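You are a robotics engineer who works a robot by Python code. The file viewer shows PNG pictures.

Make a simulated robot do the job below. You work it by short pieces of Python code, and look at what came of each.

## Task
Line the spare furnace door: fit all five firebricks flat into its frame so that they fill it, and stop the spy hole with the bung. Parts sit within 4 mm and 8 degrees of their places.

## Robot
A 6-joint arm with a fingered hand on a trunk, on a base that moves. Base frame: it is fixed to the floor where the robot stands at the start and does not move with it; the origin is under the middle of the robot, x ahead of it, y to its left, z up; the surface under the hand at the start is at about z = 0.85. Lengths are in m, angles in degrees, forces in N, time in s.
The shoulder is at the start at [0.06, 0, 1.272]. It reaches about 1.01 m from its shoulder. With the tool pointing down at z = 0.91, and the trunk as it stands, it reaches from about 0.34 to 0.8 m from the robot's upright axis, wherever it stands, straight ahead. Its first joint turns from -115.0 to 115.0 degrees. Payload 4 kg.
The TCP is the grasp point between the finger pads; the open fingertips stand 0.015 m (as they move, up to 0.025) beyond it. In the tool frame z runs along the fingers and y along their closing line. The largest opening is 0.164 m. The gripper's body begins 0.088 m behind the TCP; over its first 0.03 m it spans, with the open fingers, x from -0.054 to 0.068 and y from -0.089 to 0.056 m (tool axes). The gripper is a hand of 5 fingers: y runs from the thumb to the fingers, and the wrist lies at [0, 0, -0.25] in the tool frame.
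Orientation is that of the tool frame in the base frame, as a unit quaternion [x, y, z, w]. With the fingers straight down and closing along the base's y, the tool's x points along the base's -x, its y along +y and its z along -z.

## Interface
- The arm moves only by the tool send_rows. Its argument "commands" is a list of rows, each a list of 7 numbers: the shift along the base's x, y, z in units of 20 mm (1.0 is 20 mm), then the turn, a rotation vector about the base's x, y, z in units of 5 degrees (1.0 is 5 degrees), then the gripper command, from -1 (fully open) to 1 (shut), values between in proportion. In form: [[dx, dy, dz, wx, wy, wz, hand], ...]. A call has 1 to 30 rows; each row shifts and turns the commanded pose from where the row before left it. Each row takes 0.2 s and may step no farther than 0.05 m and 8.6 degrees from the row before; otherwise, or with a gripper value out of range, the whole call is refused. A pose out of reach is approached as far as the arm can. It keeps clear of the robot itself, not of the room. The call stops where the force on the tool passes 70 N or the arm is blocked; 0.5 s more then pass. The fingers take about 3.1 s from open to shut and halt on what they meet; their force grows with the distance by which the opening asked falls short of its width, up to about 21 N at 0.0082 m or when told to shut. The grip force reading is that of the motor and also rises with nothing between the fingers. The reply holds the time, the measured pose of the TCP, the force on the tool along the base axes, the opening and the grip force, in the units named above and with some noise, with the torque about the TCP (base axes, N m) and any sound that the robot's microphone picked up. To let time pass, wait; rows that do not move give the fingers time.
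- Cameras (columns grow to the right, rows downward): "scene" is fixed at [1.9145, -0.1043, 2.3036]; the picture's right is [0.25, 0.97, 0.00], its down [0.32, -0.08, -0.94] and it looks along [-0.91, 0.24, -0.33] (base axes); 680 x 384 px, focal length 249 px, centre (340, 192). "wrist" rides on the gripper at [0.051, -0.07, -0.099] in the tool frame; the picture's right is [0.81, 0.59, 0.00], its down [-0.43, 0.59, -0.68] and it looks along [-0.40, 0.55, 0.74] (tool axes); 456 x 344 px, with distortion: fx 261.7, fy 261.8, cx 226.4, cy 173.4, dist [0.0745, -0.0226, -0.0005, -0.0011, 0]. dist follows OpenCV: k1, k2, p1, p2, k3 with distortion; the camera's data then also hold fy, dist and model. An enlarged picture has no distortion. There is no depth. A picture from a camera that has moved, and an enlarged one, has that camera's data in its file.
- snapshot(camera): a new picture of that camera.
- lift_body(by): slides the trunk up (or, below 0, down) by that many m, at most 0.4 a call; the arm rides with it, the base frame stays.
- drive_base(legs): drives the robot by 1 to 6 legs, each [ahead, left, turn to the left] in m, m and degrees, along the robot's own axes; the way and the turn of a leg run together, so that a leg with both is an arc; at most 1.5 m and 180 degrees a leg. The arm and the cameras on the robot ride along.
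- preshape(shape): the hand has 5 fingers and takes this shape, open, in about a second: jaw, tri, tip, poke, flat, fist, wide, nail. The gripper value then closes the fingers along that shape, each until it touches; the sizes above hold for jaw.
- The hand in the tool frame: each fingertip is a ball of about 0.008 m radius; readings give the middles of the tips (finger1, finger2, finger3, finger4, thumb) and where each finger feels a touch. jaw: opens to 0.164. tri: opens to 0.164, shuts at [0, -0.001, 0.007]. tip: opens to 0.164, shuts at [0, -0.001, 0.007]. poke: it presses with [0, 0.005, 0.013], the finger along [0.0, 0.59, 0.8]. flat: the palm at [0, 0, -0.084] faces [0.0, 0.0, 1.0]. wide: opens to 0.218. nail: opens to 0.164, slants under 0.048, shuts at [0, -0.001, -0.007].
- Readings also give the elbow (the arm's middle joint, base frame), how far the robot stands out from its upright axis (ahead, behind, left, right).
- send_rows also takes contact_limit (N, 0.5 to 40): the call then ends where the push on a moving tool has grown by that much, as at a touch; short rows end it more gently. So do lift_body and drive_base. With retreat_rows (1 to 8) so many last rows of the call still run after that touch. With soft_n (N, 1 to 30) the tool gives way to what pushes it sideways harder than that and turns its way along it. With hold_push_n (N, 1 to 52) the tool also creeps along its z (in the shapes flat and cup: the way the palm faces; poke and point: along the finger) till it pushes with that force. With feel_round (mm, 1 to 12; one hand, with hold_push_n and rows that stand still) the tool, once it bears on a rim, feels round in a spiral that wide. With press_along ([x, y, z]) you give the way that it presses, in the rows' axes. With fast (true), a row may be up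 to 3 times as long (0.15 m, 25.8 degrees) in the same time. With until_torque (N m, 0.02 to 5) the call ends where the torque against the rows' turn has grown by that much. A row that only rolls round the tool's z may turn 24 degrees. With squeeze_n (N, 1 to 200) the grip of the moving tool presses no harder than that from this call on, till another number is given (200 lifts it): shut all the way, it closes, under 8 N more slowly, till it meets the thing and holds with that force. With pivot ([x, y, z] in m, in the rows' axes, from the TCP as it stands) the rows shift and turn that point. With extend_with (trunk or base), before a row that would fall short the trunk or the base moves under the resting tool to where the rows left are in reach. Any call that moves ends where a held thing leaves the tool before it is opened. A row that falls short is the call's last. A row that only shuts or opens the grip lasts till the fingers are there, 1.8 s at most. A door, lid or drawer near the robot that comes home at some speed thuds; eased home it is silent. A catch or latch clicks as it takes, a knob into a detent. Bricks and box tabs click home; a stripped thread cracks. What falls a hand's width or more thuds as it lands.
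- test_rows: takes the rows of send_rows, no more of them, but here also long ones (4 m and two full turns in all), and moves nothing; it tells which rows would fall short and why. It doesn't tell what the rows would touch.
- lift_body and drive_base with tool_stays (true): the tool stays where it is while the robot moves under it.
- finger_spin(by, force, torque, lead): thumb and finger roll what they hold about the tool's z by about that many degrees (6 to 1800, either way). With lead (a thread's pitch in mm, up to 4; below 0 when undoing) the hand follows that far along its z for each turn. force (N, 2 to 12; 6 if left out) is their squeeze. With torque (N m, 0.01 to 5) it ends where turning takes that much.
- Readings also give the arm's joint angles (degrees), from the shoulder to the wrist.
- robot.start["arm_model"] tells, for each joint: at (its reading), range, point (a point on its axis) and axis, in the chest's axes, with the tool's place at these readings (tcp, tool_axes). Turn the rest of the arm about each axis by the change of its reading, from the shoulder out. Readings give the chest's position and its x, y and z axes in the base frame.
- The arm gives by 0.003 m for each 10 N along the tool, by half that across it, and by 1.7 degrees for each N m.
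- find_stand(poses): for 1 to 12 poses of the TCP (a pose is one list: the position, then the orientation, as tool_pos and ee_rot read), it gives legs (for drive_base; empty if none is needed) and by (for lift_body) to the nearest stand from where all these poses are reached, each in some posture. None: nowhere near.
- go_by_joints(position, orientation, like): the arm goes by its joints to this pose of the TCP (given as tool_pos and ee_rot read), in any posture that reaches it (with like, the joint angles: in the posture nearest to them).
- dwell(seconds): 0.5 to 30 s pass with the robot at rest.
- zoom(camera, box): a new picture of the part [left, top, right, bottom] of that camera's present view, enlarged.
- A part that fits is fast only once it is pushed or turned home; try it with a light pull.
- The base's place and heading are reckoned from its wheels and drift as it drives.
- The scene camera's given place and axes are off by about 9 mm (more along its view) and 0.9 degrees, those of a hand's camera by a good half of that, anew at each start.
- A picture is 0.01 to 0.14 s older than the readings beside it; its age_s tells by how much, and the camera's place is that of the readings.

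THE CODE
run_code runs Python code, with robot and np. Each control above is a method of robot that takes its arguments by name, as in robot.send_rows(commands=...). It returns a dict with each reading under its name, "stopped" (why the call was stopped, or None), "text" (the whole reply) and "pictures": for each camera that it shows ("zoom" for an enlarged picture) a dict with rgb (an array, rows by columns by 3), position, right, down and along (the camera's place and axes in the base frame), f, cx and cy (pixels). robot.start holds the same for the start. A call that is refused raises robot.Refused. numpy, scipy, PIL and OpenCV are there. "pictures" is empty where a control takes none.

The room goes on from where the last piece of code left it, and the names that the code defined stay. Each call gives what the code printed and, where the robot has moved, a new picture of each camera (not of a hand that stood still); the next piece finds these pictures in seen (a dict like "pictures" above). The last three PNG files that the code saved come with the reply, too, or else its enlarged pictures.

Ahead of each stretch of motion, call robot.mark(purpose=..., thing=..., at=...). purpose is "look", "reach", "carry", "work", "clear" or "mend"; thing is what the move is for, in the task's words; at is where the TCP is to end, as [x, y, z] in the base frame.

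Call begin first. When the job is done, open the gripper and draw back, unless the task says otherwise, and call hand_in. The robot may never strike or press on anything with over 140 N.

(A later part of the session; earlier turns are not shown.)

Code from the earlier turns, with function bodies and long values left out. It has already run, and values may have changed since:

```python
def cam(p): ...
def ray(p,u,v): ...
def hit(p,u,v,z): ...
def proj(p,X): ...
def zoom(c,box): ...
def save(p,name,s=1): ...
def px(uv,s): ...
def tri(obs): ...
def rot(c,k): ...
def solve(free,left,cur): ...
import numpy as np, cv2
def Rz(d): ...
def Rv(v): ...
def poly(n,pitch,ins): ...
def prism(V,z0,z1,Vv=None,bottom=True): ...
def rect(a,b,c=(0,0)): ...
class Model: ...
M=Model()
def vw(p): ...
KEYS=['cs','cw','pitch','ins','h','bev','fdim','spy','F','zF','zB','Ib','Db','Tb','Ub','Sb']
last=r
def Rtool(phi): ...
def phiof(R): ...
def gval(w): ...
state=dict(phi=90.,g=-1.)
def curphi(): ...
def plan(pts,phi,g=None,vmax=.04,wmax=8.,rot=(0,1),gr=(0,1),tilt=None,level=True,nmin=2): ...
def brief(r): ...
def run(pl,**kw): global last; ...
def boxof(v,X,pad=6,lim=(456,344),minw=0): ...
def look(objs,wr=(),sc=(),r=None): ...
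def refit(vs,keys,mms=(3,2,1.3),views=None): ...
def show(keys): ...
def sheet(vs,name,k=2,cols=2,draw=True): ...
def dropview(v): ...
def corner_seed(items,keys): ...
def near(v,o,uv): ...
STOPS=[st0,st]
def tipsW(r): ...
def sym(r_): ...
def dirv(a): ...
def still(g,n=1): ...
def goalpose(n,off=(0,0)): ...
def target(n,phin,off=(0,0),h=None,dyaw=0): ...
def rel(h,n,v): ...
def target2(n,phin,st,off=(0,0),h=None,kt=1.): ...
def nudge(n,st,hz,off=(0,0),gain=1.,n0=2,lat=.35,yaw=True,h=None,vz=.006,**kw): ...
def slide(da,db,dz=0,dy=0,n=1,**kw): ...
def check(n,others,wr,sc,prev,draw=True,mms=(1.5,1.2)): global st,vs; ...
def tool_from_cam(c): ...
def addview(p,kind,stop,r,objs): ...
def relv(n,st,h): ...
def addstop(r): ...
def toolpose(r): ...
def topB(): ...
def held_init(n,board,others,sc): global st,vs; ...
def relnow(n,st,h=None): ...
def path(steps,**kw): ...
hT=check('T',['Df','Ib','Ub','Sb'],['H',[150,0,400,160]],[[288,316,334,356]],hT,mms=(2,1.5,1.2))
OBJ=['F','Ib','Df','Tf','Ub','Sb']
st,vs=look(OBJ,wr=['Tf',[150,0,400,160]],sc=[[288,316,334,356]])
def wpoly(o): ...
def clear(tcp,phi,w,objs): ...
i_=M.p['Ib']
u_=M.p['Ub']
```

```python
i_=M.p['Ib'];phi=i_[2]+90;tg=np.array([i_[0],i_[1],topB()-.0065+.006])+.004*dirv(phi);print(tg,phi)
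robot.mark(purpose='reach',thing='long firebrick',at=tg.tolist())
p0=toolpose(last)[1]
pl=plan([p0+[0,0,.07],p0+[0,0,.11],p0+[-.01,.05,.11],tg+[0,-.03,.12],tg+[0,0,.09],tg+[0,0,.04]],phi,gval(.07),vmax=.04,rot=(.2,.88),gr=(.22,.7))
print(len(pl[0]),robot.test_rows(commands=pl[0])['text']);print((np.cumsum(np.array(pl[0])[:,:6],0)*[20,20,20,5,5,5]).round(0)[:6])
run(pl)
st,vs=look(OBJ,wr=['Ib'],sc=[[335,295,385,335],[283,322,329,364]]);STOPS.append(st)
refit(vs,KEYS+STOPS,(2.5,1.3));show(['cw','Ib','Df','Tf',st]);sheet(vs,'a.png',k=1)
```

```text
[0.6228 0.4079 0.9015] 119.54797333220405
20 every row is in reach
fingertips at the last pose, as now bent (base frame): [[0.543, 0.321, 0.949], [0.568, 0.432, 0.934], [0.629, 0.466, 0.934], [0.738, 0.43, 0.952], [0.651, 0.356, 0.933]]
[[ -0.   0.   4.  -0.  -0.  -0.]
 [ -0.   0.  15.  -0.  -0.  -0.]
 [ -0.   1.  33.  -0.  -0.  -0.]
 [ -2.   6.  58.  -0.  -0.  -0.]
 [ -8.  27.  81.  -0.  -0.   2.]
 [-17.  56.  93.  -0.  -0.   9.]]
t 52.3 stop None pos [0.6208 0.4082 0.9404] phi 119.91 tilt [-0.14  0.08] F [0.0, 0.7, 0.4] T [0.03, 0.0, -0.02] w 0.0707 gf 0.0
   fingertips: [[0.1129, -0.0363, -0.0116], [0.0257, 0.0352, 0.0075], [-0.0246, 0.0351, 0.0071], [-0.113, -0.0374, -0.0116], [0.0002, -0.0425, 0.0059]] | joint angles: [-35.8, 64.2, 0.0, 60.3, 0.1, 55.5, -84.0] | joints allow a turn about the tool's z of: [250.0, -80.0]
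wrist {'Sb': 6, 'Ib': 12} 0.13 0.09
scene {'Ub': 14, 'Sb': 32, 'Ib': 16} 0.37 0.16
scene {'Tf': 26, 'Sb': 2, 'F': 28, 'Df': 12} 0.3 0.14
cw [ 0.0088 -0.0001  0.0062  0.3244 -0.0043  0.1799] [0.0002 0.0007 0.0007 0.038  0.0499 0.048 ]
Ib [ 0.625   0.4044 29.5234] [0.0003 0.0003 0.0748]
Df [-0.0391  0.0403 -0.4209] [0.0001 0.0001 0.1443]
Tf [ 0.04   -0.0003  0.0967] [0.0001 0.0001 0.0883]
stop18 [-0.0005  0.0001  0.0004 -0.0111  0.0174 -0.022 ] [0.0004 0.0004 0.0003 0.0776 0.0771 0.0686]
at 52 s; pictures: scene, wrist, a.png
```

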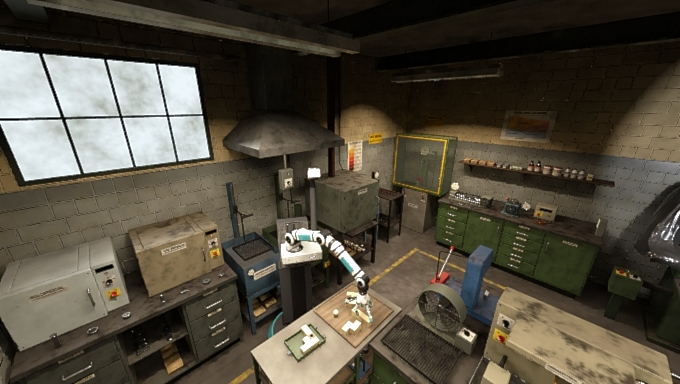

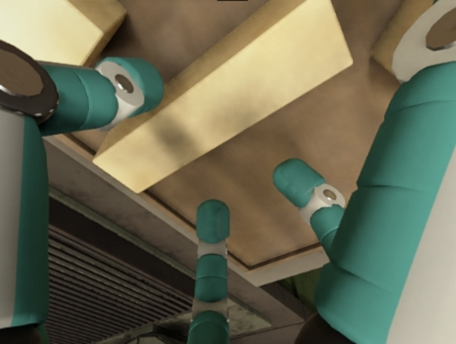

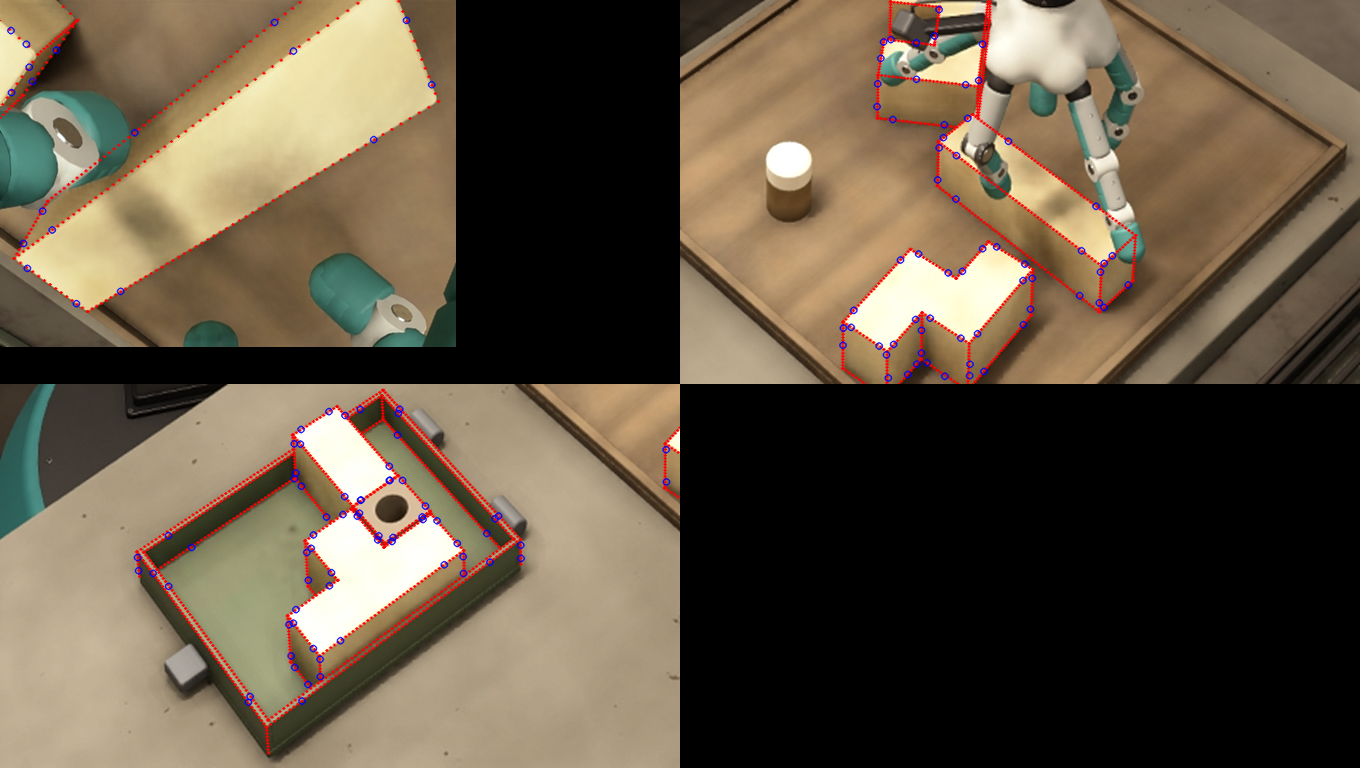

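```python
i_=M.p['Ib'];phi=i_[2]+90;tg=np.array([i_[0],i_[1],topB()-.0007])+.004*dirv(phi);print(tg,phi,M.p['zB'],M.p['zF'])
run(plan([tg+[0,0,.025],tg],phi,gval(.064),vmax=.012),contact_limit=6)
if not last['stopped'] and abs(last['ft_force'][2])<3:
    run(still(1.,3))
    held_init('I','Ib',['Ub','Sb'],None)
```

```text
[0.623  0.4079 0.9012] 119.52343298144066 [0.8572] [0.8545]
t 54.4 stop None pos [0.6231 0.4086 0.9012] phi 119.32 tilt [ 0.09 -0.33] F [-0.1, 0.2, -0.8] T [0.04, 0.02, 0.01] w 0.0631 gf 0.0
   fingertips: [[0.113, -0.037, -0.0109], [0.0242, 0.0334, 0.0067], [-0.0229, 0.0318, 0.0074], [-0.1099, -0.0356, -0.0076], [-0.0002, -0.0401, 0.0069]] | joint angles: [-35.9, 68.6, 0.0, 58.1, -0.1, 52.8, -83.4] | joints allow a turn about the tool's z of: [250.0, -90.0]
t 56.3 stop None pos [0.623  0.4077 0.8993] phi 119.32 tilt [ 0.09 -0.33] F [0.3, 1.8, 0.6] T [0.04, 0.01, -0.05] w 0.0392 gf 21.1
   mean force: [0.03, -0.31, 0.21] | fingertips: [[0.1034, -0.0332, -0.0034], [0.0153, 0.0213, 0.0061], [-0.0137, 0.0209, 0.0069], [-0.0989, -0.0318, -0.0005], [0.0002, -0.0272, 0.006]] | touch: [-, [0.0156, 0.0165, 0.0055], [-0.014, 0.0159, 0.0057], -, [-0.0001, -0.023, 0.0057]] | joint angles: [-35.8, 68.5, 0.0, 58.4, -0.1, 52.5, -83.4] | joints allow a turn about the tool's z of: [250.0, -90.0]
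wrist {'Ih': 10, 'Sb': 6} 0.27 0.13
scene {'Ih': 16, 'Sb': 16, 'Ub': 4} 0.26 0.15
Ih [-0.001  -0.0034 -0.0425  0.2834  0.3896  0.2361] [0.0004 0.0002 0.0003 0.1326 0.2662 0.1815]
at 56 s; pictures: scene, wrist, b.png
```

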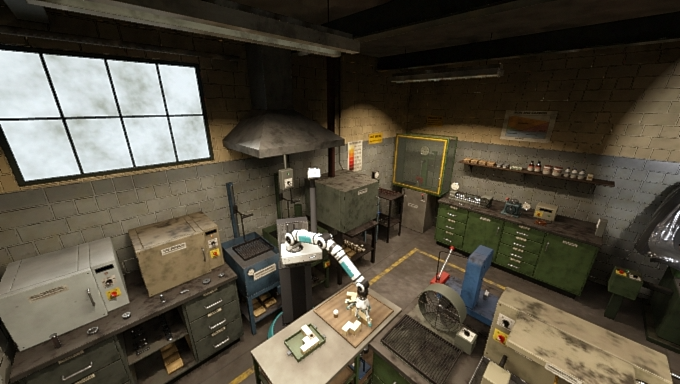

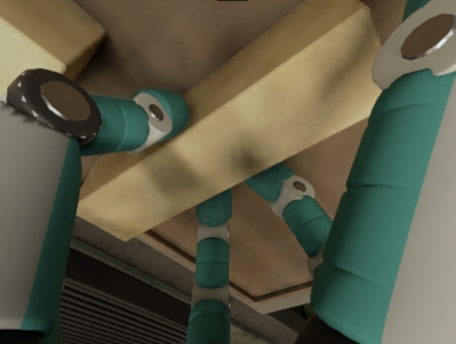

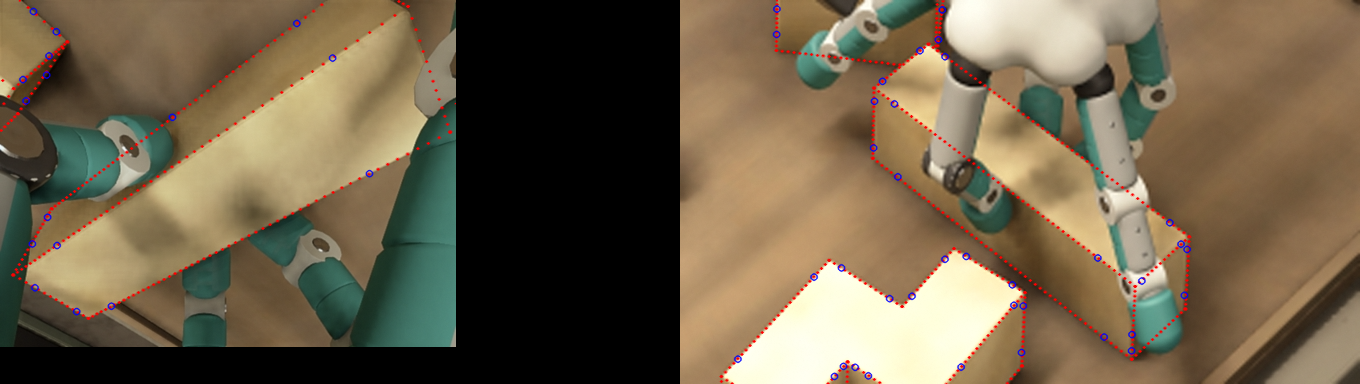

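```python
q=M.p['Ih'].copy();q[4:]=0;M.p['Ih']=q
tg,phi,tilt=target('I',116,off=(0,.0006));print(tg,phi,tilt)
robot.mark(purpose='carry',thing='long firebrick',at=(tg+[0,0,.018]).tolist())
p0=toolpose(last)[1]
pl=plan([p0+[0,0,.08],p0+[0,0,.13],p0+[0,-.04,.12],tg+[0,.05,.13],tg+[0,0,.11],tg+[0,0,.055]],phi,1.,vmax=.034,rot=(.25,.85))
print(len(pl[0]),robot.test_rows(commands=pl[0])['text']);print((np.cumsum(np.array(pl[0])[:,:6],0)*[20,20,20,5,5,5]).round(0)[:7])
run(pl)
hI=check('I',['Df','Tf','Ub','Sb'],['H',[60,130,240,270],[200,0,400,160]],[[290,314,334,352]],'Ih',mms=(3,2,1.3))
```

```text
[0.6662 0.0683 0.8971] 115.89401222838214 [0. 0. 0.]
18 every row is in reach
fingertips at the last pose, as now bent (base frame): [[0.588, -0.008, 0.956], [0.644, 0.079, 0.947], [0.67, 0.092, 0.947], [0.77, 0.082, 0.953], [0.678, 0.043, 0.947]]
[[  0.  -0.   4.  -0.   0.  -0.]
 [  0.  -0.  16.  -0.   0.  -0.]
 [  0.  -1.  37.  -0.   0.  -0.]
 [  0.  -4.  65.  -0.   0.  -0.]
 [  2. -21.  92.  -0.   0.  -0.]
 [  6. -49. 106.  -0.   0.  -0.]
 [ 10. -80. 113.  -0.   0.  -1.]]
t 60.4 stop None pos [0.6648 0.0688 0.9525] phi 116.02 tilt [-0.14  0.09] F [0.0, 0.6, -1.5] T [-0.01, 0.04, 0.01] w 0.0384 gf 21.1
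   fingertips: [[0.0894, -0.0291, 0.0053], [0.0143, 0.0212, 0.0055], [-0.014, 0.0197, 0.0057], [-0.095, -0.0311, 0.0029], [0.0, -0.0282, 0.0061]] | touch: [-, [0.0135, 0.0156, 0.0061], [-0.0138, 0.015, 0.0059], -, [-0.0001, -0.0232, 0.0053]] | joint angles: [-6.4, 50.2, 0.0, 85.6, -0.1, 44.0, -109.5] | joints allow a turn about the tool's z of: [280.0, -60.0]
wrist {'Df': 4, 'Ih8': 10, 'Sb': 4, 'Tf': 8, 'F': 8} 0.79 0.14
wrist {'Sb': 4, 'Ih8': 8} 0.79 0.24
wrist {'Df': 2, 'Ih8': 6} 0.06 0.03
scene {'Df': 12, 'Ih8': 10, 'Sb': 6, 'Tf': 22, 'F': 30} 0.73 0.22
wrist {'Df': 4, 'Ih8': 10, 'Sb': 4, 'Tf': 8, 'F': 6} 0.55 0.13
wrist {'Sb': 4, 'Ih8': 8} 0.43 0.06
wrist {'Df': 2, 'Ih8': 6} 0.08 0.06
scene {'Df': 12, 'Ih8': 16, 'Sb': 8, 'Tf': 22, 'F': 32} 0.35 0.18
Ih8 [-0.0014 -0.004  -0.0427 -0.395   0.5432  1.0128] [0.0003 0.0002 0.001  0.1147 0.1748 0.1733]
stop21 [-0.0001  0.0005 -0.0011 -0.0465  0.     -0.0223] [0.0003 0.0003 0.0003 0.0667 0.0758 0.0566]
REL [ 0.04  0.69 55.96 -0.61  1.05 -0.38]
at 60 s; pictures: scene, wrist, a.png
```

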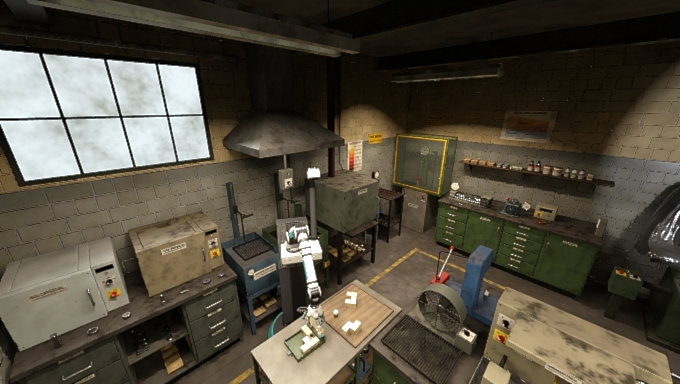

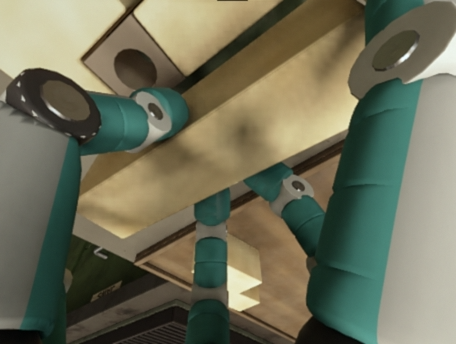

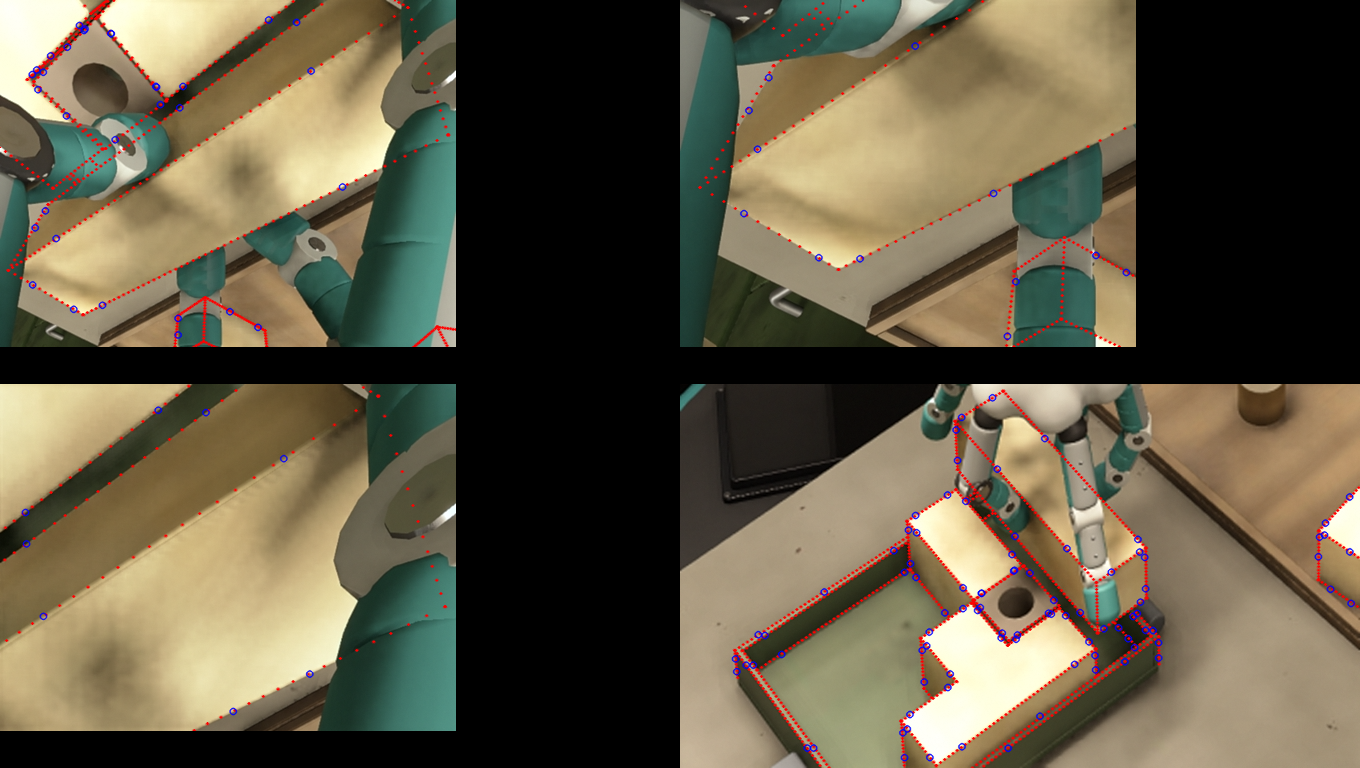

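```python
def lower(n,h,hz,off=(0,0),gain=.85,tg_=.85,vz=.005,m=2,**kw):
    """lower the held brick; its sideways error, turn and tilt are taken out in the first m rows, about its bottom centre"""
    r=relnow(n,None,h);RF=M.pose('F')[0];R,t=toolpose(last);lev=M.pose(h,dict(tool=(R,t),stop='zero'))[1]-t
    w=np.array([r[5]*tg_ if abs(r[5])>.35 else 0,-r[4]*tg_ if abs(r[4])>.35 else 0,-r[3]*gain if abs(r[3])>.2 else 0]);W=RF@w
    d=RF@np.array([off[0]-r[0],off[1]-r[1],0])/1000*gain-np.cross(np.radians(W),lev);dz=hz/1000-r[2]/1000
    k=max(m,int(np.ceil(abs(dz)/vz)));zs=np.ones(k);zs[:m]=.6 if k>m else 1;zs*=dz/zs.sum();rows=[]
    for i in range(k):
        f=1/m if i<m else 0;rows.append([float(x) for x in(d[0]*f/.02,d[1]*f/.02,zs[i]/.02,*(W*f/5),state['g'])])
    print('from',r,'shift',(RF.T@d*1000).round(2),'turn',w.round(2))
    return run((rows,state['phi']+w[2],state['g']),**kw)
lower('I',hI,28.5,off=(0,.5),contact_limit=4)
hI=check('I',['Df','Tf','Ub','Sb'],['H',[60,0,240,130],[200,0,400,160]],[[292,316,330,350]],hI,mms=(2,1.5,1.2))
```

```text
from [ 0.04  0.69 55.96 -0.61  1.05 -0.38] shift [-0.74  0.09 -0.  ] turn [-0.32 -0.89  0.52]
t 62.1 stop None pos [0.6665 0.0659 0.9254] phi 116.35 tilt [ 0.22 -0.42] F [-0.7, 2.7, -1.7] T [0.03, 0.0, -0.02] w 0.0378 gf 20.9
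   fingertips: [[0.0894, -0.0291, 0.0053], [0.0148, 0.0202, 0.0066], [-0.014, 0.0197, 0.0057], [-0.095, -0.0311, 0.0029], [-0.0002, -0.0279, 0.0076]] | touch: [-, [0.0143, 0.0144, 0.0056], [-0.0134, 0.0151, 0.0077], -, [0.0009, -0.023, 0.0062]] | joint angles: [-6.0, 53.0, 0.0, 85.3, 0.3, 41.0, -110.7] | joints allow a turn about the tool's z of: [280.0, -60.0]
wrist {'Df': 6, 'Sb': 2, 'Tf': 12, 'F': 10, 'Ih9': 6} 0.84 0.14
wrist {'Tf': 10, 'Df': 6, 'F': 10, 'Ih9': 2} 0.95 0.14
wrist {'Ih9': 4} 0.06 0.05
scene {'Tf': 22, 'Df': 10, 'F': 18, 'Ih9': 12} 0.6 0.16
wrist {'Df': 8, 'Sb': 2, 'Tf': 10, 'F': 6, 'Ih9': 8} 0.41 0.17
wrist {'Tf': 10, 'Df': 8, 'F': 8, 'Ih9': 2} 0.34 0.12
wrist {'Df': 2, 'Ih9': 6} 0.31 0.1
scene {'Tf': 22, 'Df': 10, 'F': 24, 'Ih9': 14} 0.36 0.14
Ih9 [-0.0008 -0.0037 -0.0431 -0.2584  0.8854  1.0667] [0.0003 0.0004 0.001  0.1548 0.4064 0.2144]
stop22 [-0.0002  0.0003 -0.0003 -0.02    0.0224 -0.0256] [0.0003 0.0003 0.0003 0.0719 0.0771 0.0638]
REL [ 0.5  -1.08 28.49  0.04  0.49 -0.77]
at 62 s; pictures: scene, wrist, a.png
```

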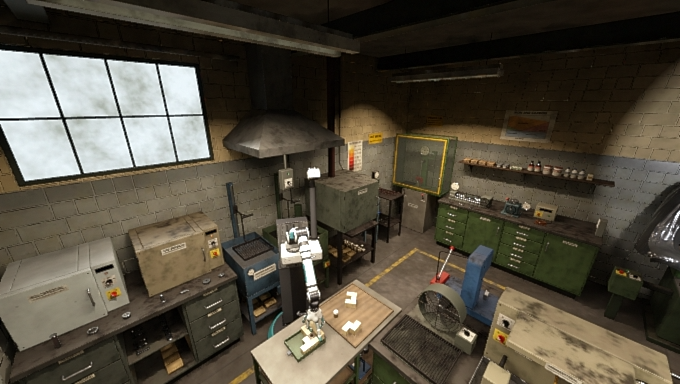

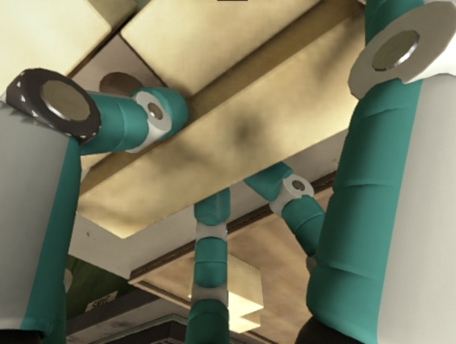

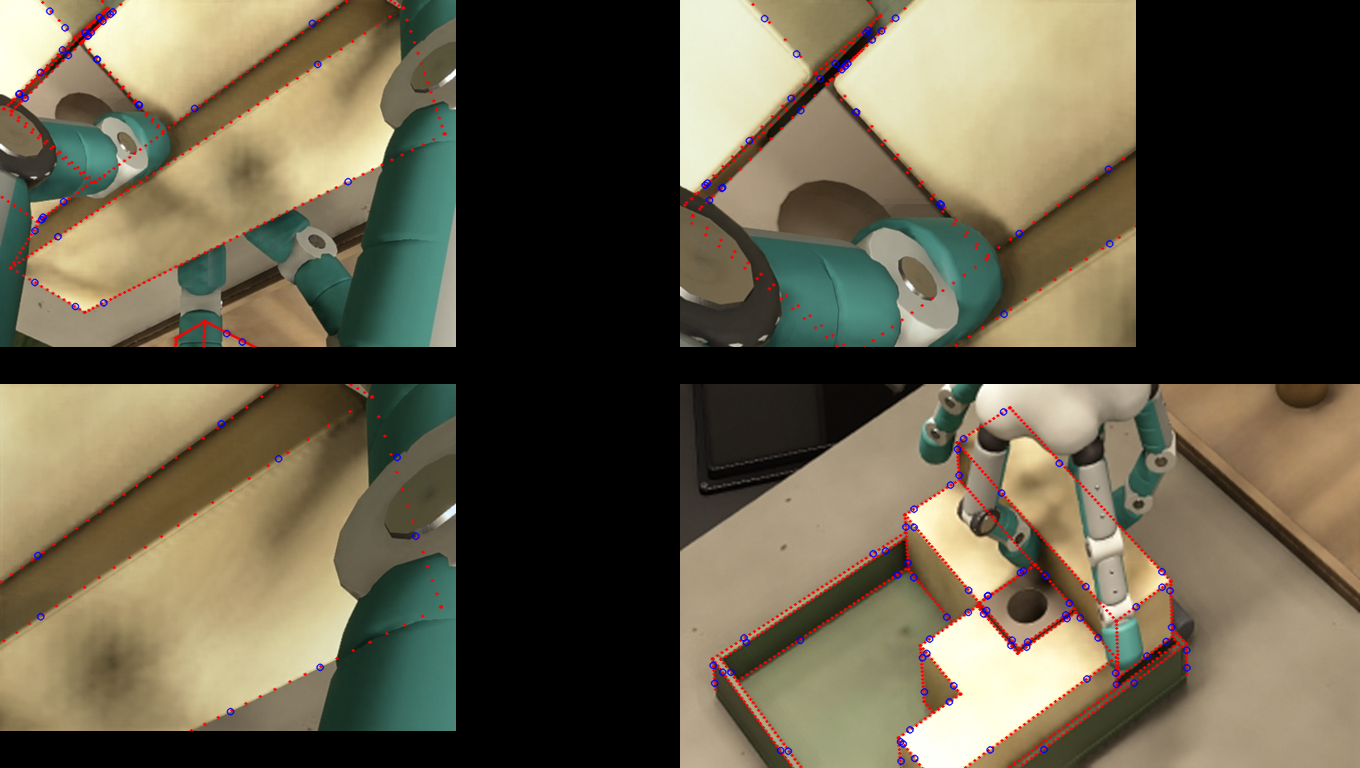

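```python
path([(-.3,.4,-3),(0,0,-3),(0,0,-2.5),(0,0,-2)],contact_limit=3.5)
M.add('Df2',M.p['Df'],[.003,.003,2]);KEYS.append('Df2')
hI=check('I',['Df2','Tf','Ub','Sb'],['H',[60,0,240,130],[200,0,400,160]],[[292,316,330,350]],hI,mms=(2,1.5,1.2));show(['Df','Df2'])
print(tipsW(last)[:,2]-M.p['zF'][0])
```

```text
t 63.3 stop None pos [0.6663 0.0668 0.9161] phi 116.35 tilt [-0.01 -0.94] F [-0.5, -0.3, -0.3] T [-0.06, -0.03, -0.01] w 0.0378 gf 21.0
   fingertips: [[0.0894, -0.0291, 0.0053], [0.0151, 0.0206, 0.0063], [-0.014, 0.0197, 0.0057], [-0.095, -0.0311, 0.0029], [-0.0002, -0.0279, 0.0076]] | touch: [-, [0.0153, 0.0148, 0.0054], [-0.0144, 0.015, 0.0067], -, [0.0, -0.0245, 0.0068]] | joint angles: [-6.2, 53.8, 0.0, 85.4, -0.2, 39.6, -110.1] | joints allow a turn about the tool's z of: [280.0, -60.0]
wrist {'Df2': 6, 'Ih10': 6, 'Tf': 12} 0.67 0.14
wrist {'Df2': 6, 'Ih10': 2, 'Tf': 8, 'F': 4} 0.48 0.15
wrist {'Df2': 2, 'Ih10': 4} 0.08 0.04
scene {'Df2': 12, 'Ih10': 12, 'Tf': 20, 'F': 20} 0.63 0.17
wrist {'Df2': 6, 'Ih10': 6, 'Tf': 12, 'F': 4} 0.39 0.11
wrist {'Df2': 6, 'Ih10': 2, 'Tf': 10, 'F': 4} 0.4 0.12
wrist {'Df2': 2, 'Ih10': 4} 0.09 0.02
scene {'Df2': 12, 'Ih10': 12, 'Tf': 20, 'F': 24} 0.35 0.15
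Ih10 [-0.0011 -0.0042 -0.043  -0.2417  0.7083  1.1753] [0.0004 0.0005 0.001  0.1616 0.4436 0.2217]
stop23 [ 0.0013  0.0001  0.001  -0.0145 -0.027   0.054 ] [0.0003 0.0003 0.0003 0.0777 0.0775 0.0672]
REL [-0.19 -1.35 19.04  0.1   0.37 -0.18]
Df [-0.0391  0.0402 -0.3283] [0.0001 0.0001 0.1054]
Df2 [-0.0388  0.0398  0.1739] [0.0002 0.0001 0.1895]
[0.0557 0.0553 0.0563 0.0608 0.0547]
at 63 s; pictures: scene, wrist, a.png
```

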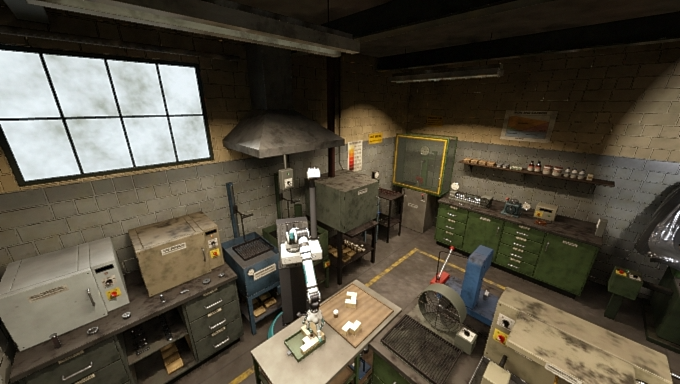

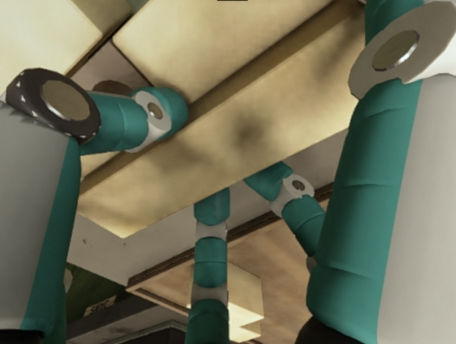

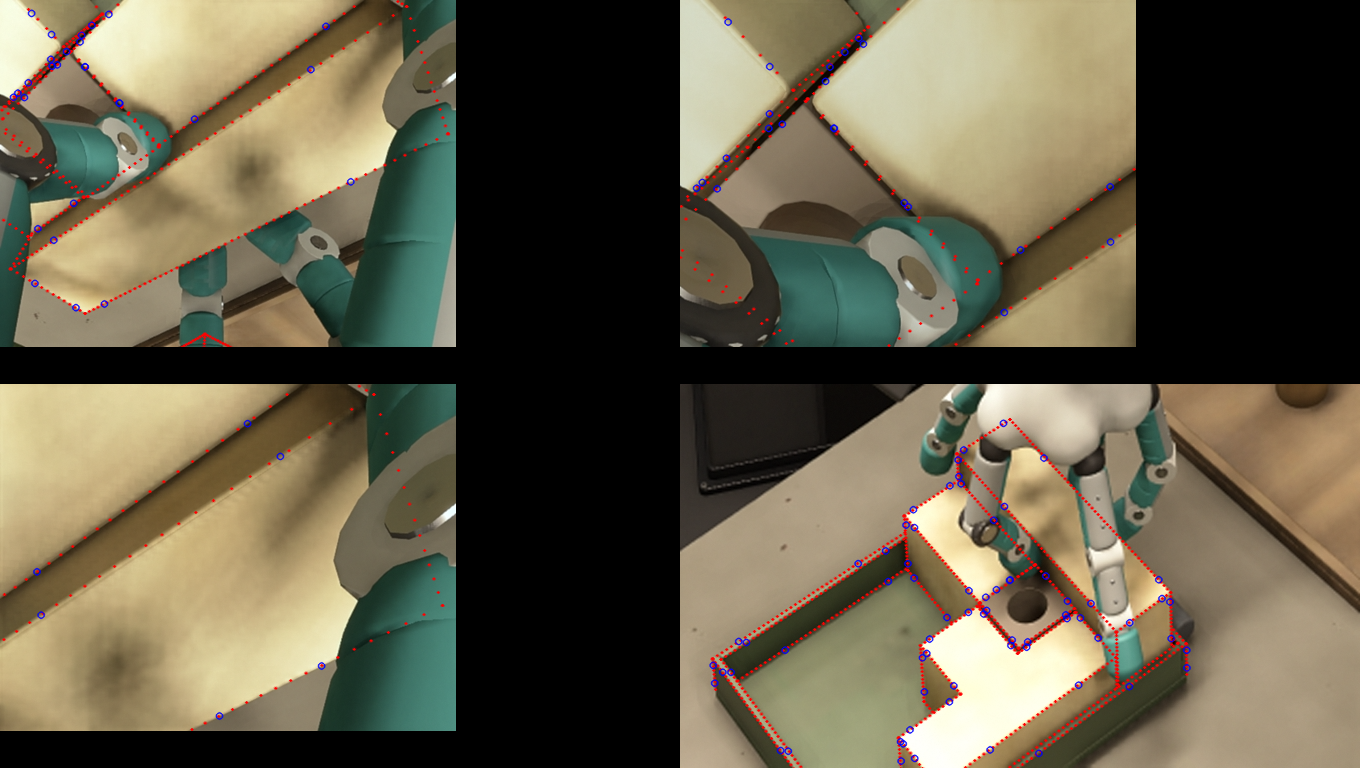

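```python
path([(0,.6,1.0)])
robot.mark(purpose='clear',thing='long firebrick',at=(toolpose(last)[1]+[0,0,.05]).tolist())
run(still(gval(.056)))
M.add('If',[0,.08,0],[.005,.005,3]);KEYS.append('If');M.add('Df3',M.p['Df2'],[.003,.003,2]);KEYS.append('Df3');OBJ=['F','If','Df3','Tf','Ub','Sb']
st,vs=look(OBJ,wr=['If',[60,0,240,130]],sc=[[292,316,330,350]]);STOPS.append(st)
refit(vs,KEYS+STOPS,(2,1.3));show(['Df3','Tf','If']);sheet(vs[:2],'a.png',k=1);M.draw(vs[2],'b.png')
```

```text
t 63.8 stop None pos [0.6648 0.0684 0.9167] phi 116.35 tilt [-0.15 -0.86] F [-0.7, -0.7, -1.6] T [-0.03, 0.02, -0.03] w 0.038 gf 21.0
   fingertips: [[0.0894, -0.0291, 0.0053], [0.0151, 0.0206, 0.0063], [-0.014, 0.0197, 0.0057], [-0.095, -0.0311, 0.0029], [-0.0002, -0.0279, 0.0076]] | touch: [-, [0.0148, 0.0155, 0.0065], [-0.0142, 0.0159, 0.006], -, [-0.0004, -0.0244, 0.0071]] | joint angles: [-6.3, 53.8, 0.0, 85.4, -0.2, 39.7, -110.0] | joints allow a turn about the tool's z of: [280.0, -60.0]
t 65.5 stop None pos [0.6651 0.068  0.9166] phi 116.48 tilt [ 0.01 -1.06] F [0.0, 0.2, -0.3] T [-0.01, 0.01, 0.02] w 0.056 gf 0.0
   mean force: [0.11, 0.13, -0.25] | fingertips: [[0.1091, -0.0363, -0.009], [0.0202, 0.0295, 0.0067], [-0.0211, 0.0293, 0.0071], [-0.1121, -0.0364, -0.01], [0.0002, -0.0368, 0.0068]] | joint angles: [-6.3, 53.8, 0.0, 85.3, -0.1, 39.7, -110.2] | joints allow a turn about the tool's z of: [280.0, -60.0]
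wrist {'If': 8, 'Tf': 12, 'F': 8, 'Df3': 6} 0.51 0.25
wrist {'If': 2, 'Tf': 8, 'F': 6, 'Df3': 6} 0.4 0.23
scene {'If': 8, 'Tf': 20, 'F': 26, 'Df3': 10} 0.44 0.18
Df3 [-0.0386  0.0397  0.2817] [0.0002 0.0001 0.2073]
Tf [ 0.0401 -0.0003  0.0008] [0.0001 0.0001 0.0598]
If [0.001  0.0782 0.2262] [0.0002 0.0002 0.1644]
at 66 s; pictures: scene, wrist, a.png, b.png
```

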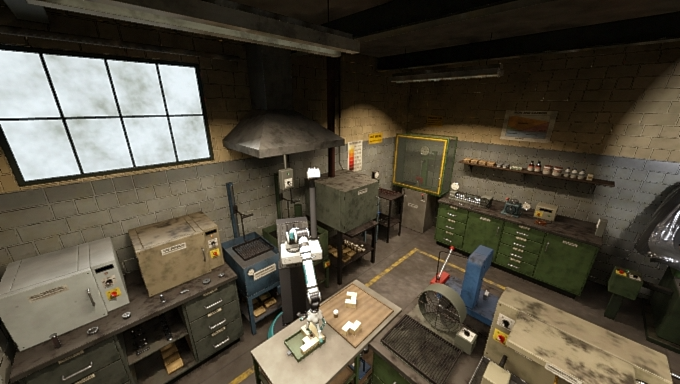

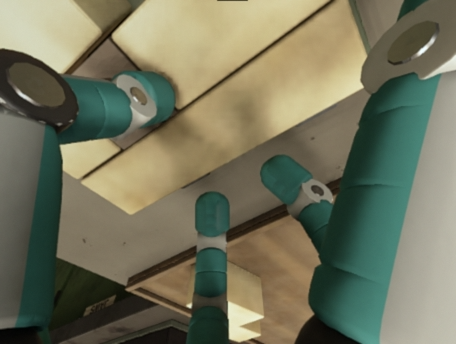

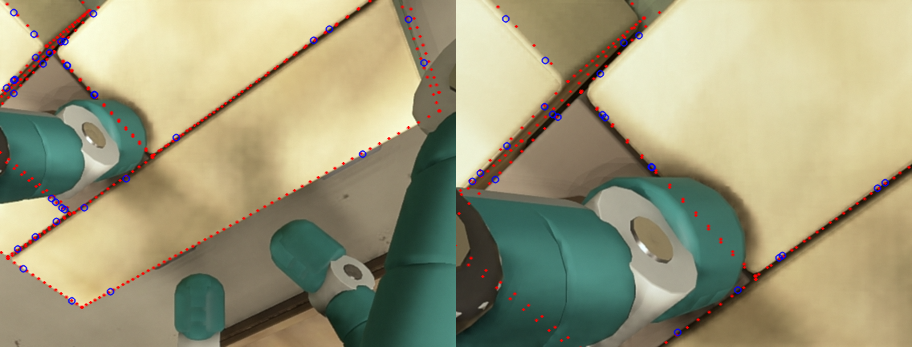

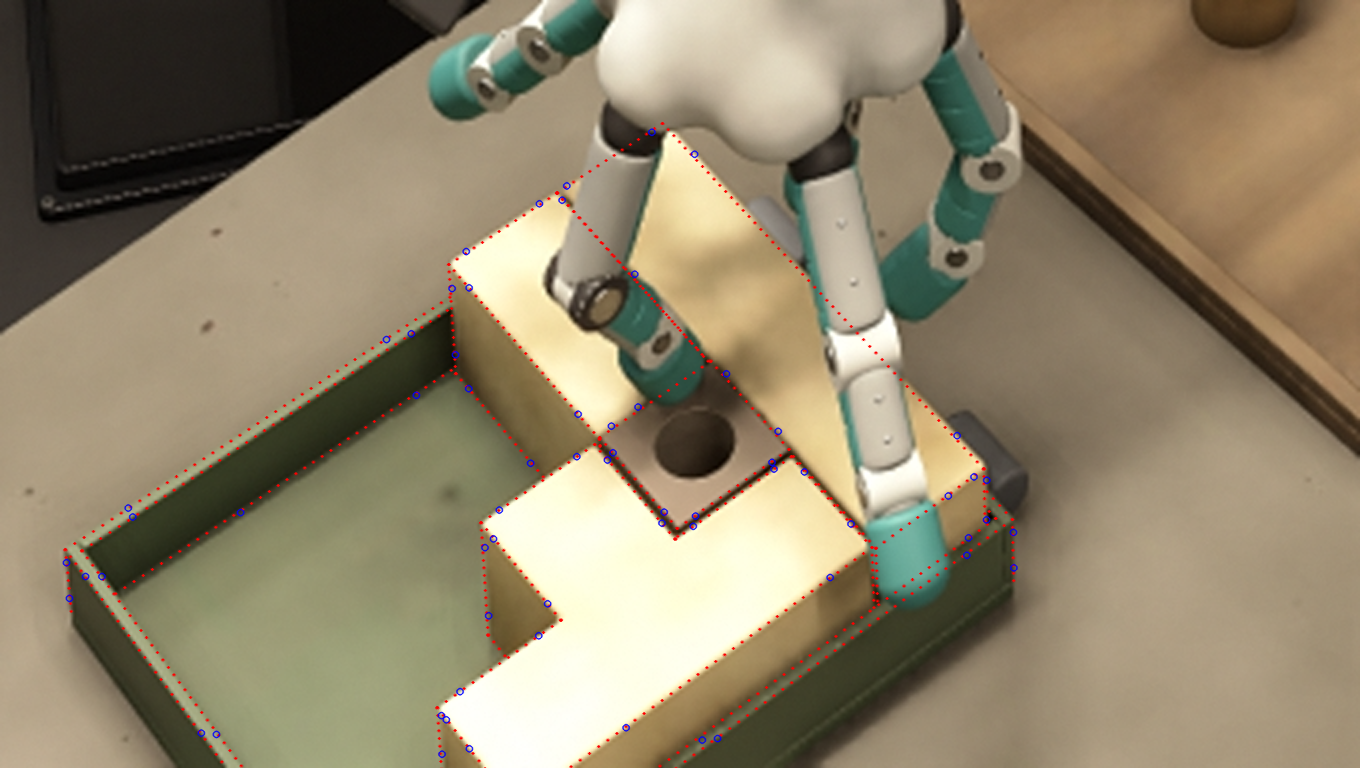

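```python
def Sgrip():
    s_=M.p['Sb'];a=s_[2]-180;return np.array([s_[0],s_[1],topB()-.0002])+Rz(a)@np.array([-.0135,.0075,0]),a+90+3
tg,phi=Sgrip();print(tg,phi);clear(tg,phi,.11,['Sb'])
robot.mark(purpose='reach',thing='S-shaped firebrick',at=tg.tolist())
p0=toolpose(last)[1]
pl=plan([p0+[0,0,.05],p0+[0,.01,.08],tg+[0,-.03,.10],tg+[0,0,.08],tg+[0,0,.04]],phi,gval(.112),vmax=.036,rot=(.12,.92),gr=(.2,.7))
print(len(pl[0]),robot.test_rows(commands=pl[0])['text']);print((np.cumsum(np.array(pl[0])[:,:6],0)*[20,20,20,5,5,5]).round(0)[:6])
run(pl)
st,vs=look(OBJ,wr=['Sb'],sc=[[335,305,385,339],[283,322,329,364]]);STOPS.append(st)
refit(vs,KEYS+STOPS,(2.5,1.3));show(['Sb','Df3','Tf','If',st]);sheet(vs,'a.png',k=1)
```

```text
[0.6954 0.3231 0.9016] 39.64515455400304
   grip [(17, 'Sb'), (21, 'Sb'), (16, 'Sb')]
   parked [(74, 'Sb'), (42, 'Sb')]
   mid [(61, 'Sb'), (29, 'Sb')]
   hold [(50, 'Sb'), (18, 'Sb')]
14 every row is in reach
fingertips at the last pose, as now bent (base frame): [[0.596, 0.383, 0.95], [0.702, 0.357, 0.935], [0.729, 0.324, 0.935], [0.737, 0.213, 0.952], [0.665, 0.299, 0.935]]
[[  0.   0.   5.  -0.   0.  -0.]
 [  0.   1.  19.  -0.   0.  -0.]
 [  1.  12.  39.   0.   0.  -5.]
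 [  4.  36.  54.   0.   0. -13.]
 [  7.  63.  63.   0.   0. -21.]
 [ 11.  91.  68.   0.   0. -28.]]
t 68.6 stop None pos [0.6932 0.322  0.9421] phi 39.69 tilt [-0.01  0.26] F [0.4, 0.6, -0.2] T [0.01, -0.03, -0.02] w 0.1117 gf 0.1
   fingertips: [[0.1095, -0.0351, -0.007], [0.0379, 0.0517, 0.0074], [-0.0376, 0.0512, 0.0068], [-0.1107, -0.0359, -0.0091], [-0.0005, -0.0641, 0.0076]] | joint angles: [-26.9, 67.6, 0.0, 53.6, 0.2, 59.0, -12.8] | joints allow a turn about the tool's z of: [180.0, -160.0]
wrist {'Sb': 32} 0.26 0.07
scene {'Sb': 34, 'Ub': 2} 0.38 0.14
scene {'Df3': 10, 'If': 12, 'Sb': 2, 'Tf': 26, 'F': 22} 0.36 0.17
Sb [  0.6975   0.3079 126.6506] [0.0003 0.0002 0.074 ]
Df3 [-0.0388  0.0398  0.2326] [0.0002 0.0001 0.1677]
Tf [ 0.0401 -0.0003  0.0123] [0.0001 0.0001 0.0561]
If [0.001  0.0783 0.1724] [0.0002 0.0001 0.1203]
stop25 [-0.0003 -0.0002  0.0004 -0.0021  0.0102 -0.0172] [0.0003 0.0003 0.0003 0.0747 0.0771 0.0688]
at 69 s; pictures: scene, wrist, a.png
```

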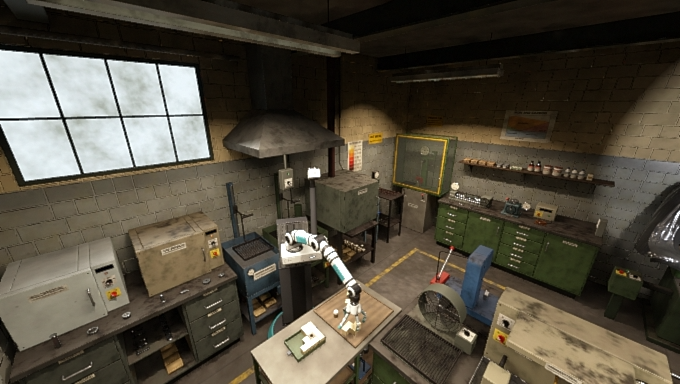

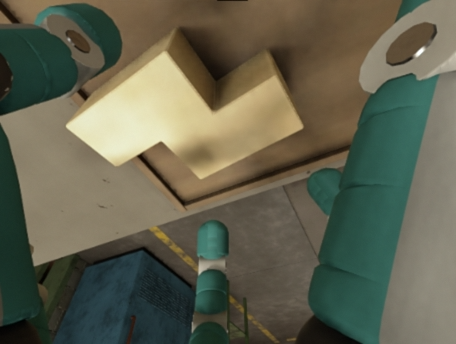

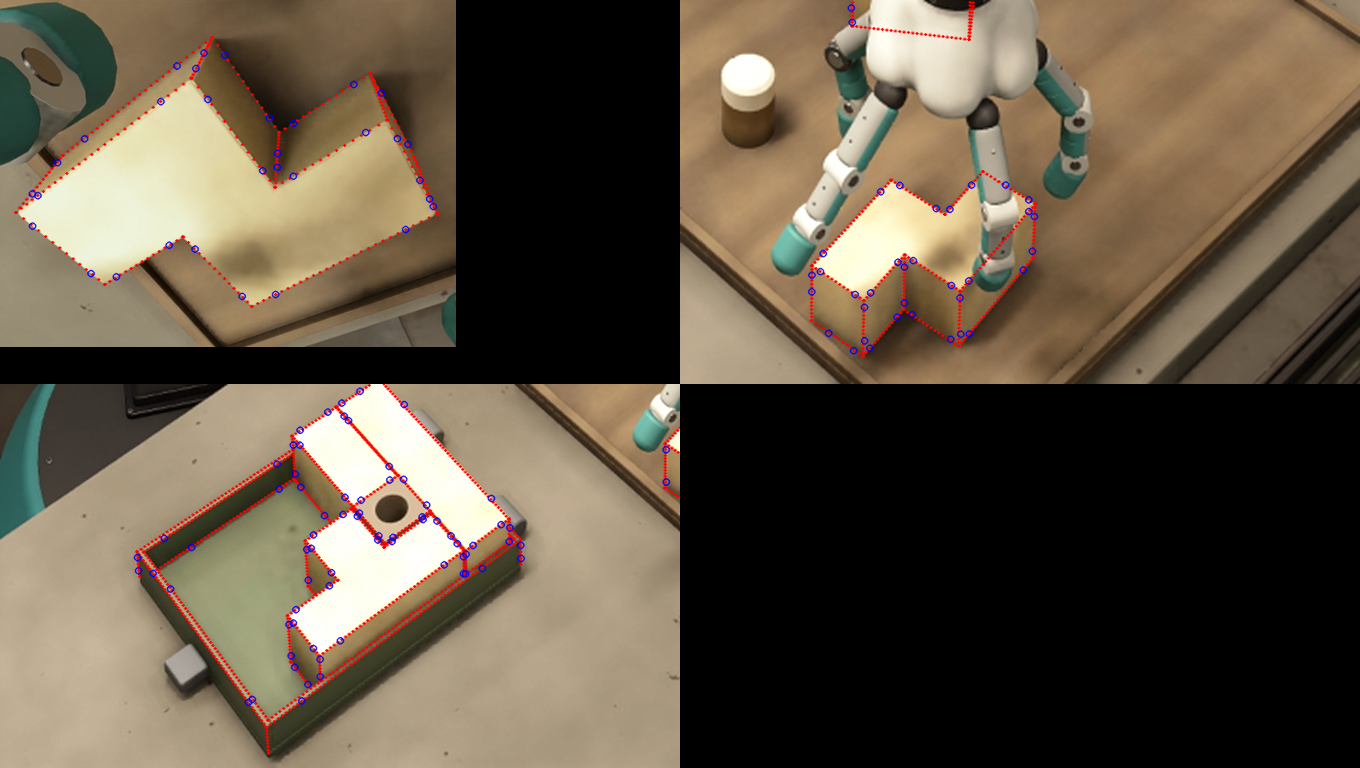

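```python
tg,phi=Sgrip()
run(plan([tg+[0,0,.025],tg],phi,gval(.108),vmax=.012),contact_limit=6)
st,vs=look(OBJ,wr=['Sb'],sc=[[335,305,385,339]]);STOPS.append(st);refit(vs,KEYS+STOPS,(2,1.3))
R,t=toolpose(last);Rs,ts=M.pose('Sb');loc=Rz(180)@Rs.T@(t-ts);print('tcp in brick axes',loc*1000,phiof(R)-(M.p['Sb'][2]-90))
if not last['stopped'] and abs(last['ft_force'][2])<3 and abs(loc[0]+.0135)<.0025 and .042<loc[2]<.0458:
    run(still(1.,3))
    held_init('S','Sb',['Ub'],None)
```

```text
t 70.7 stop None pos [0.6958 0.3226 0.9028] phi 39.69 tilt [-0.2  -0.16] F [-0.1, 0.2, 0.6] T [0.01, 0.0, -0.02] w 0.1095 gf 0.1
   fingertips: [[0.1095, -0.0351, -0.007], [0.0364, 0.0495, 0.0075], [-0.0358, 0.0515, 0.0072], [-0.1107, -0.0359, -0.0091], [-0.0005, -0.0625, 0.0071]] | joint angles: [-26.9, 72.3, 0.0, 50.8, -0.2, 56.6, -12.6] | joints allow a turn about the tool's z of: [180.0, -160.0]
wrist {'Sb': 26} 0.13 0.08
scene {'Sb': 30} 0.29 0.15
tcp in brick axes [-13.1941   7.4567  44.0841] 3.1083694569491627
t 72.6 stop None pos [0.6959 0.3224 0.9023] phi 39.69 tilt [-0.2  -0.16] F [-0.4, -0.2, 0.4] T [-0.03, 0.02, -0.01] w 0.0824 gf 21.3
   mean force: [0.18, -0.24, -0.05] | fingertips: [[0.1052, -0.0349, -0.0048], [0.027, 0.039, 0.0064], [-0.0251, 0.0359, 0.0068], [-0.1058, -0.0334, -0.004], [-0.0005, -0.0509, 0.0056]] | touch: [-, [0.0272, 0.0338, 0.006], [-0.0251, 0.0314, 0.0059], -, [-0.0004, -0.0469, 0.0065]] | joint angles: [-26.9, 72.3, 0.0, 50.9, -0.3, 56.6, -12.6] | joints allow a turn about the tool's z of: [180.0, -160.0]
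wrist {'Sh': 28} 0.15 0.06
scene {'Sh': 26} 0.34 0.25
Sh [  0.0119  -0.0081  -0.0437 177.089    0.0057   0.2892] [0.0001 0.0001 0.0002 0.1036 0.1744 0.1465]
at 73 s; pictures: scene, wrist, b.png
```

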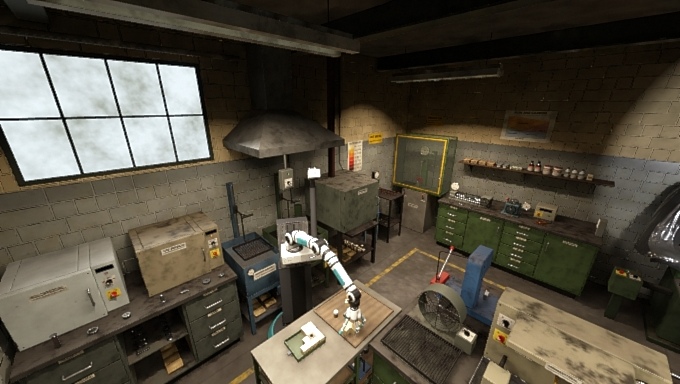

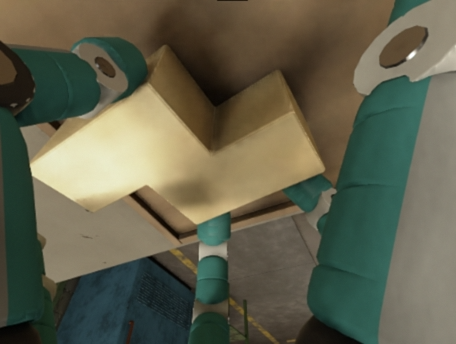

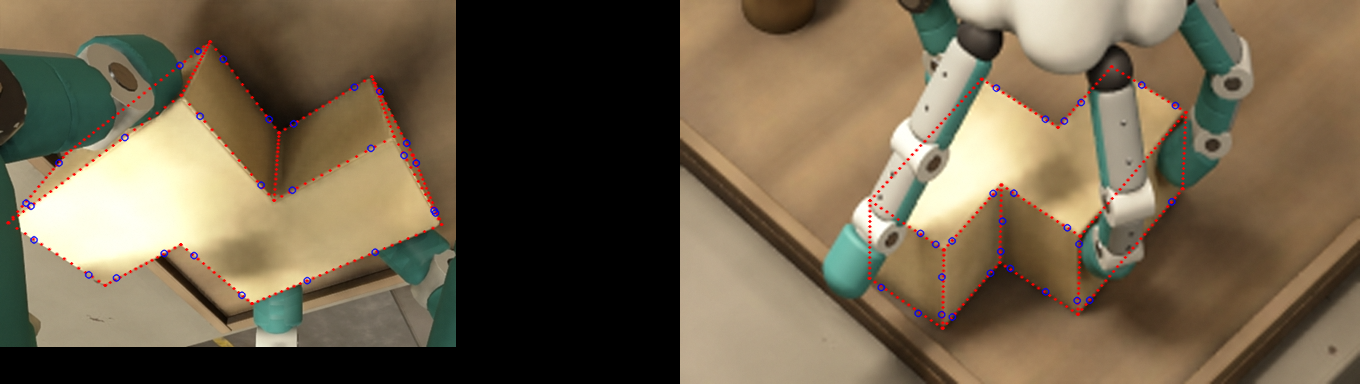

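```python
q=M.p['Sh'].copy();q[4:]=0;M.p['Sh']=q
tg,phi,tilt=target('S',-61,off=(-.0003,-.0005));print(tg,phi,tilt)
robot.mark(purpose='carry',thing='S-shaped firebrick',at=(tg+[0,0,.017]).tolist())
p0=toolpose(last)[1]
pl=plan([p0+[0,0,.07],p0+[0,0,.12],p0+[0,-.05,.11],tg+[0,.05,.12],tg+[0,0,.10],tg+[0,0,.055]],phi,1.,vmax=.034,rot=(.15,.9))
print(len(pl[0]),robot.test_rows(commands=pl[0])['text']);print((np.cumsum(np.array(pl[0])[:,:6],0)*[20,20,20,5,5,5]).round(0)[:7])
run(pl)
hS=check('S',['Df3','Tf','If','Ub'],['H',[20,0,240,130],[200,0,400,230]],[[283,326,325,364]],'Sh',mms=(3,2,1.3))
```

```text
[ 0.761  -0.0545  0.8982] -60.939405002239766 [0. 0. 0.]
20 every row is in reach
fingertips at the last pose, as now bent (base frame): [[0.836, 0.027, 0.959], [0.802, -0.075, 0.948], [0.755, -0.098, 0.948], [0.65, -0.075, 0.958], [0.735, -0.01, 0.948]]
[[  0.  -0.   3.   0.   0.   0.]
 [  0.  -0.  14.   0.   0.   0.]
 [  0.  -1.  31.   0.   0.   0.]
 [  0.  -4.  55.   0.   0.  -2.]
 [  3. -20.  80.   0.   0.  -8.]
 [  7. -46.  94.   0.   0. -16.]
 [ 12. -75. 101.   0.  -0. -24.]]
t 77.0 stop None pos [ 0.7598 -0.0554  0.9545] phi -60.93 tilt [-0.22 -0.06] F [0.8, -0.1, -2.1] T [0.01, 0.0, 0.0] w 0.0815 gf 21.0
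   fingertips: [[0.0893, -0.0296, 0.0051], [0.0262, 0.0384, 0.0059], [-0.0258, 0.0345, 0.0059], [-0.096, -0.0311, 0.0024], [-0.0005, -0.052, 0.0054]] | touch: [-, [0.0266, 0.0327, 0.0062], [-0.0258, 0.0298, 0.0048], -, [0.0004, -0.0474, 0.0052]] | joint angles: [4.5, 64.5, 0.0, 57.6, -0.2, 57.5, 56.6] | joints allow a turn about the tool's z of: [110.0, -230.0]
wrist {'Df3': 2, 'Tf': 8, 'Sh11': 30, 'F': 6} 0.68 0.12
wrist {'Df3': 4, 'Tf': 2, 'Sh11': 14} 0.31 0.1
wrist {'Tf': 10, 'Sh11': 22, 'F': 4} 0.71 0.15
scene {'Df3': 2, 'If': 10, 'Tf': 16, 'Sh11': 16, 'F': 22} 0.81 0.29
wrist {'Df3': 4, 'Tf': 10, 'Sh11': 32, 'F': 8} 0.26 0.12
wrist {'Df3': 4, 'Tf': 4, 'Sh11': 16} 0.28 0.09
wrist {'Tf': 12, 'Sh11': 20, 'F': 6} 0.42 0.14
scene {'Df3': 2, 'If': 10, 'Tf': 16, 'Sh11': 26, 'F': 22} 0.41 0.28
Sh11 [  0.0118  -0.0085  -0.0439 177.1171   0.3027   0.382 ] [0.0002 0.0002 0.0009 0.0993 0.1543 0.1403]
stop29 [ 0.0005 -0.0007  0.0007 -0.015   0.0113 -0.0539] [0.0003 0.0003 0.0002 0.0693 0.0699 0.0573]
REL [-0.84 -0.4  55.75  0.02 -0.39  0.44]
at 77 s; pictures: scene, wrist, a.png
```

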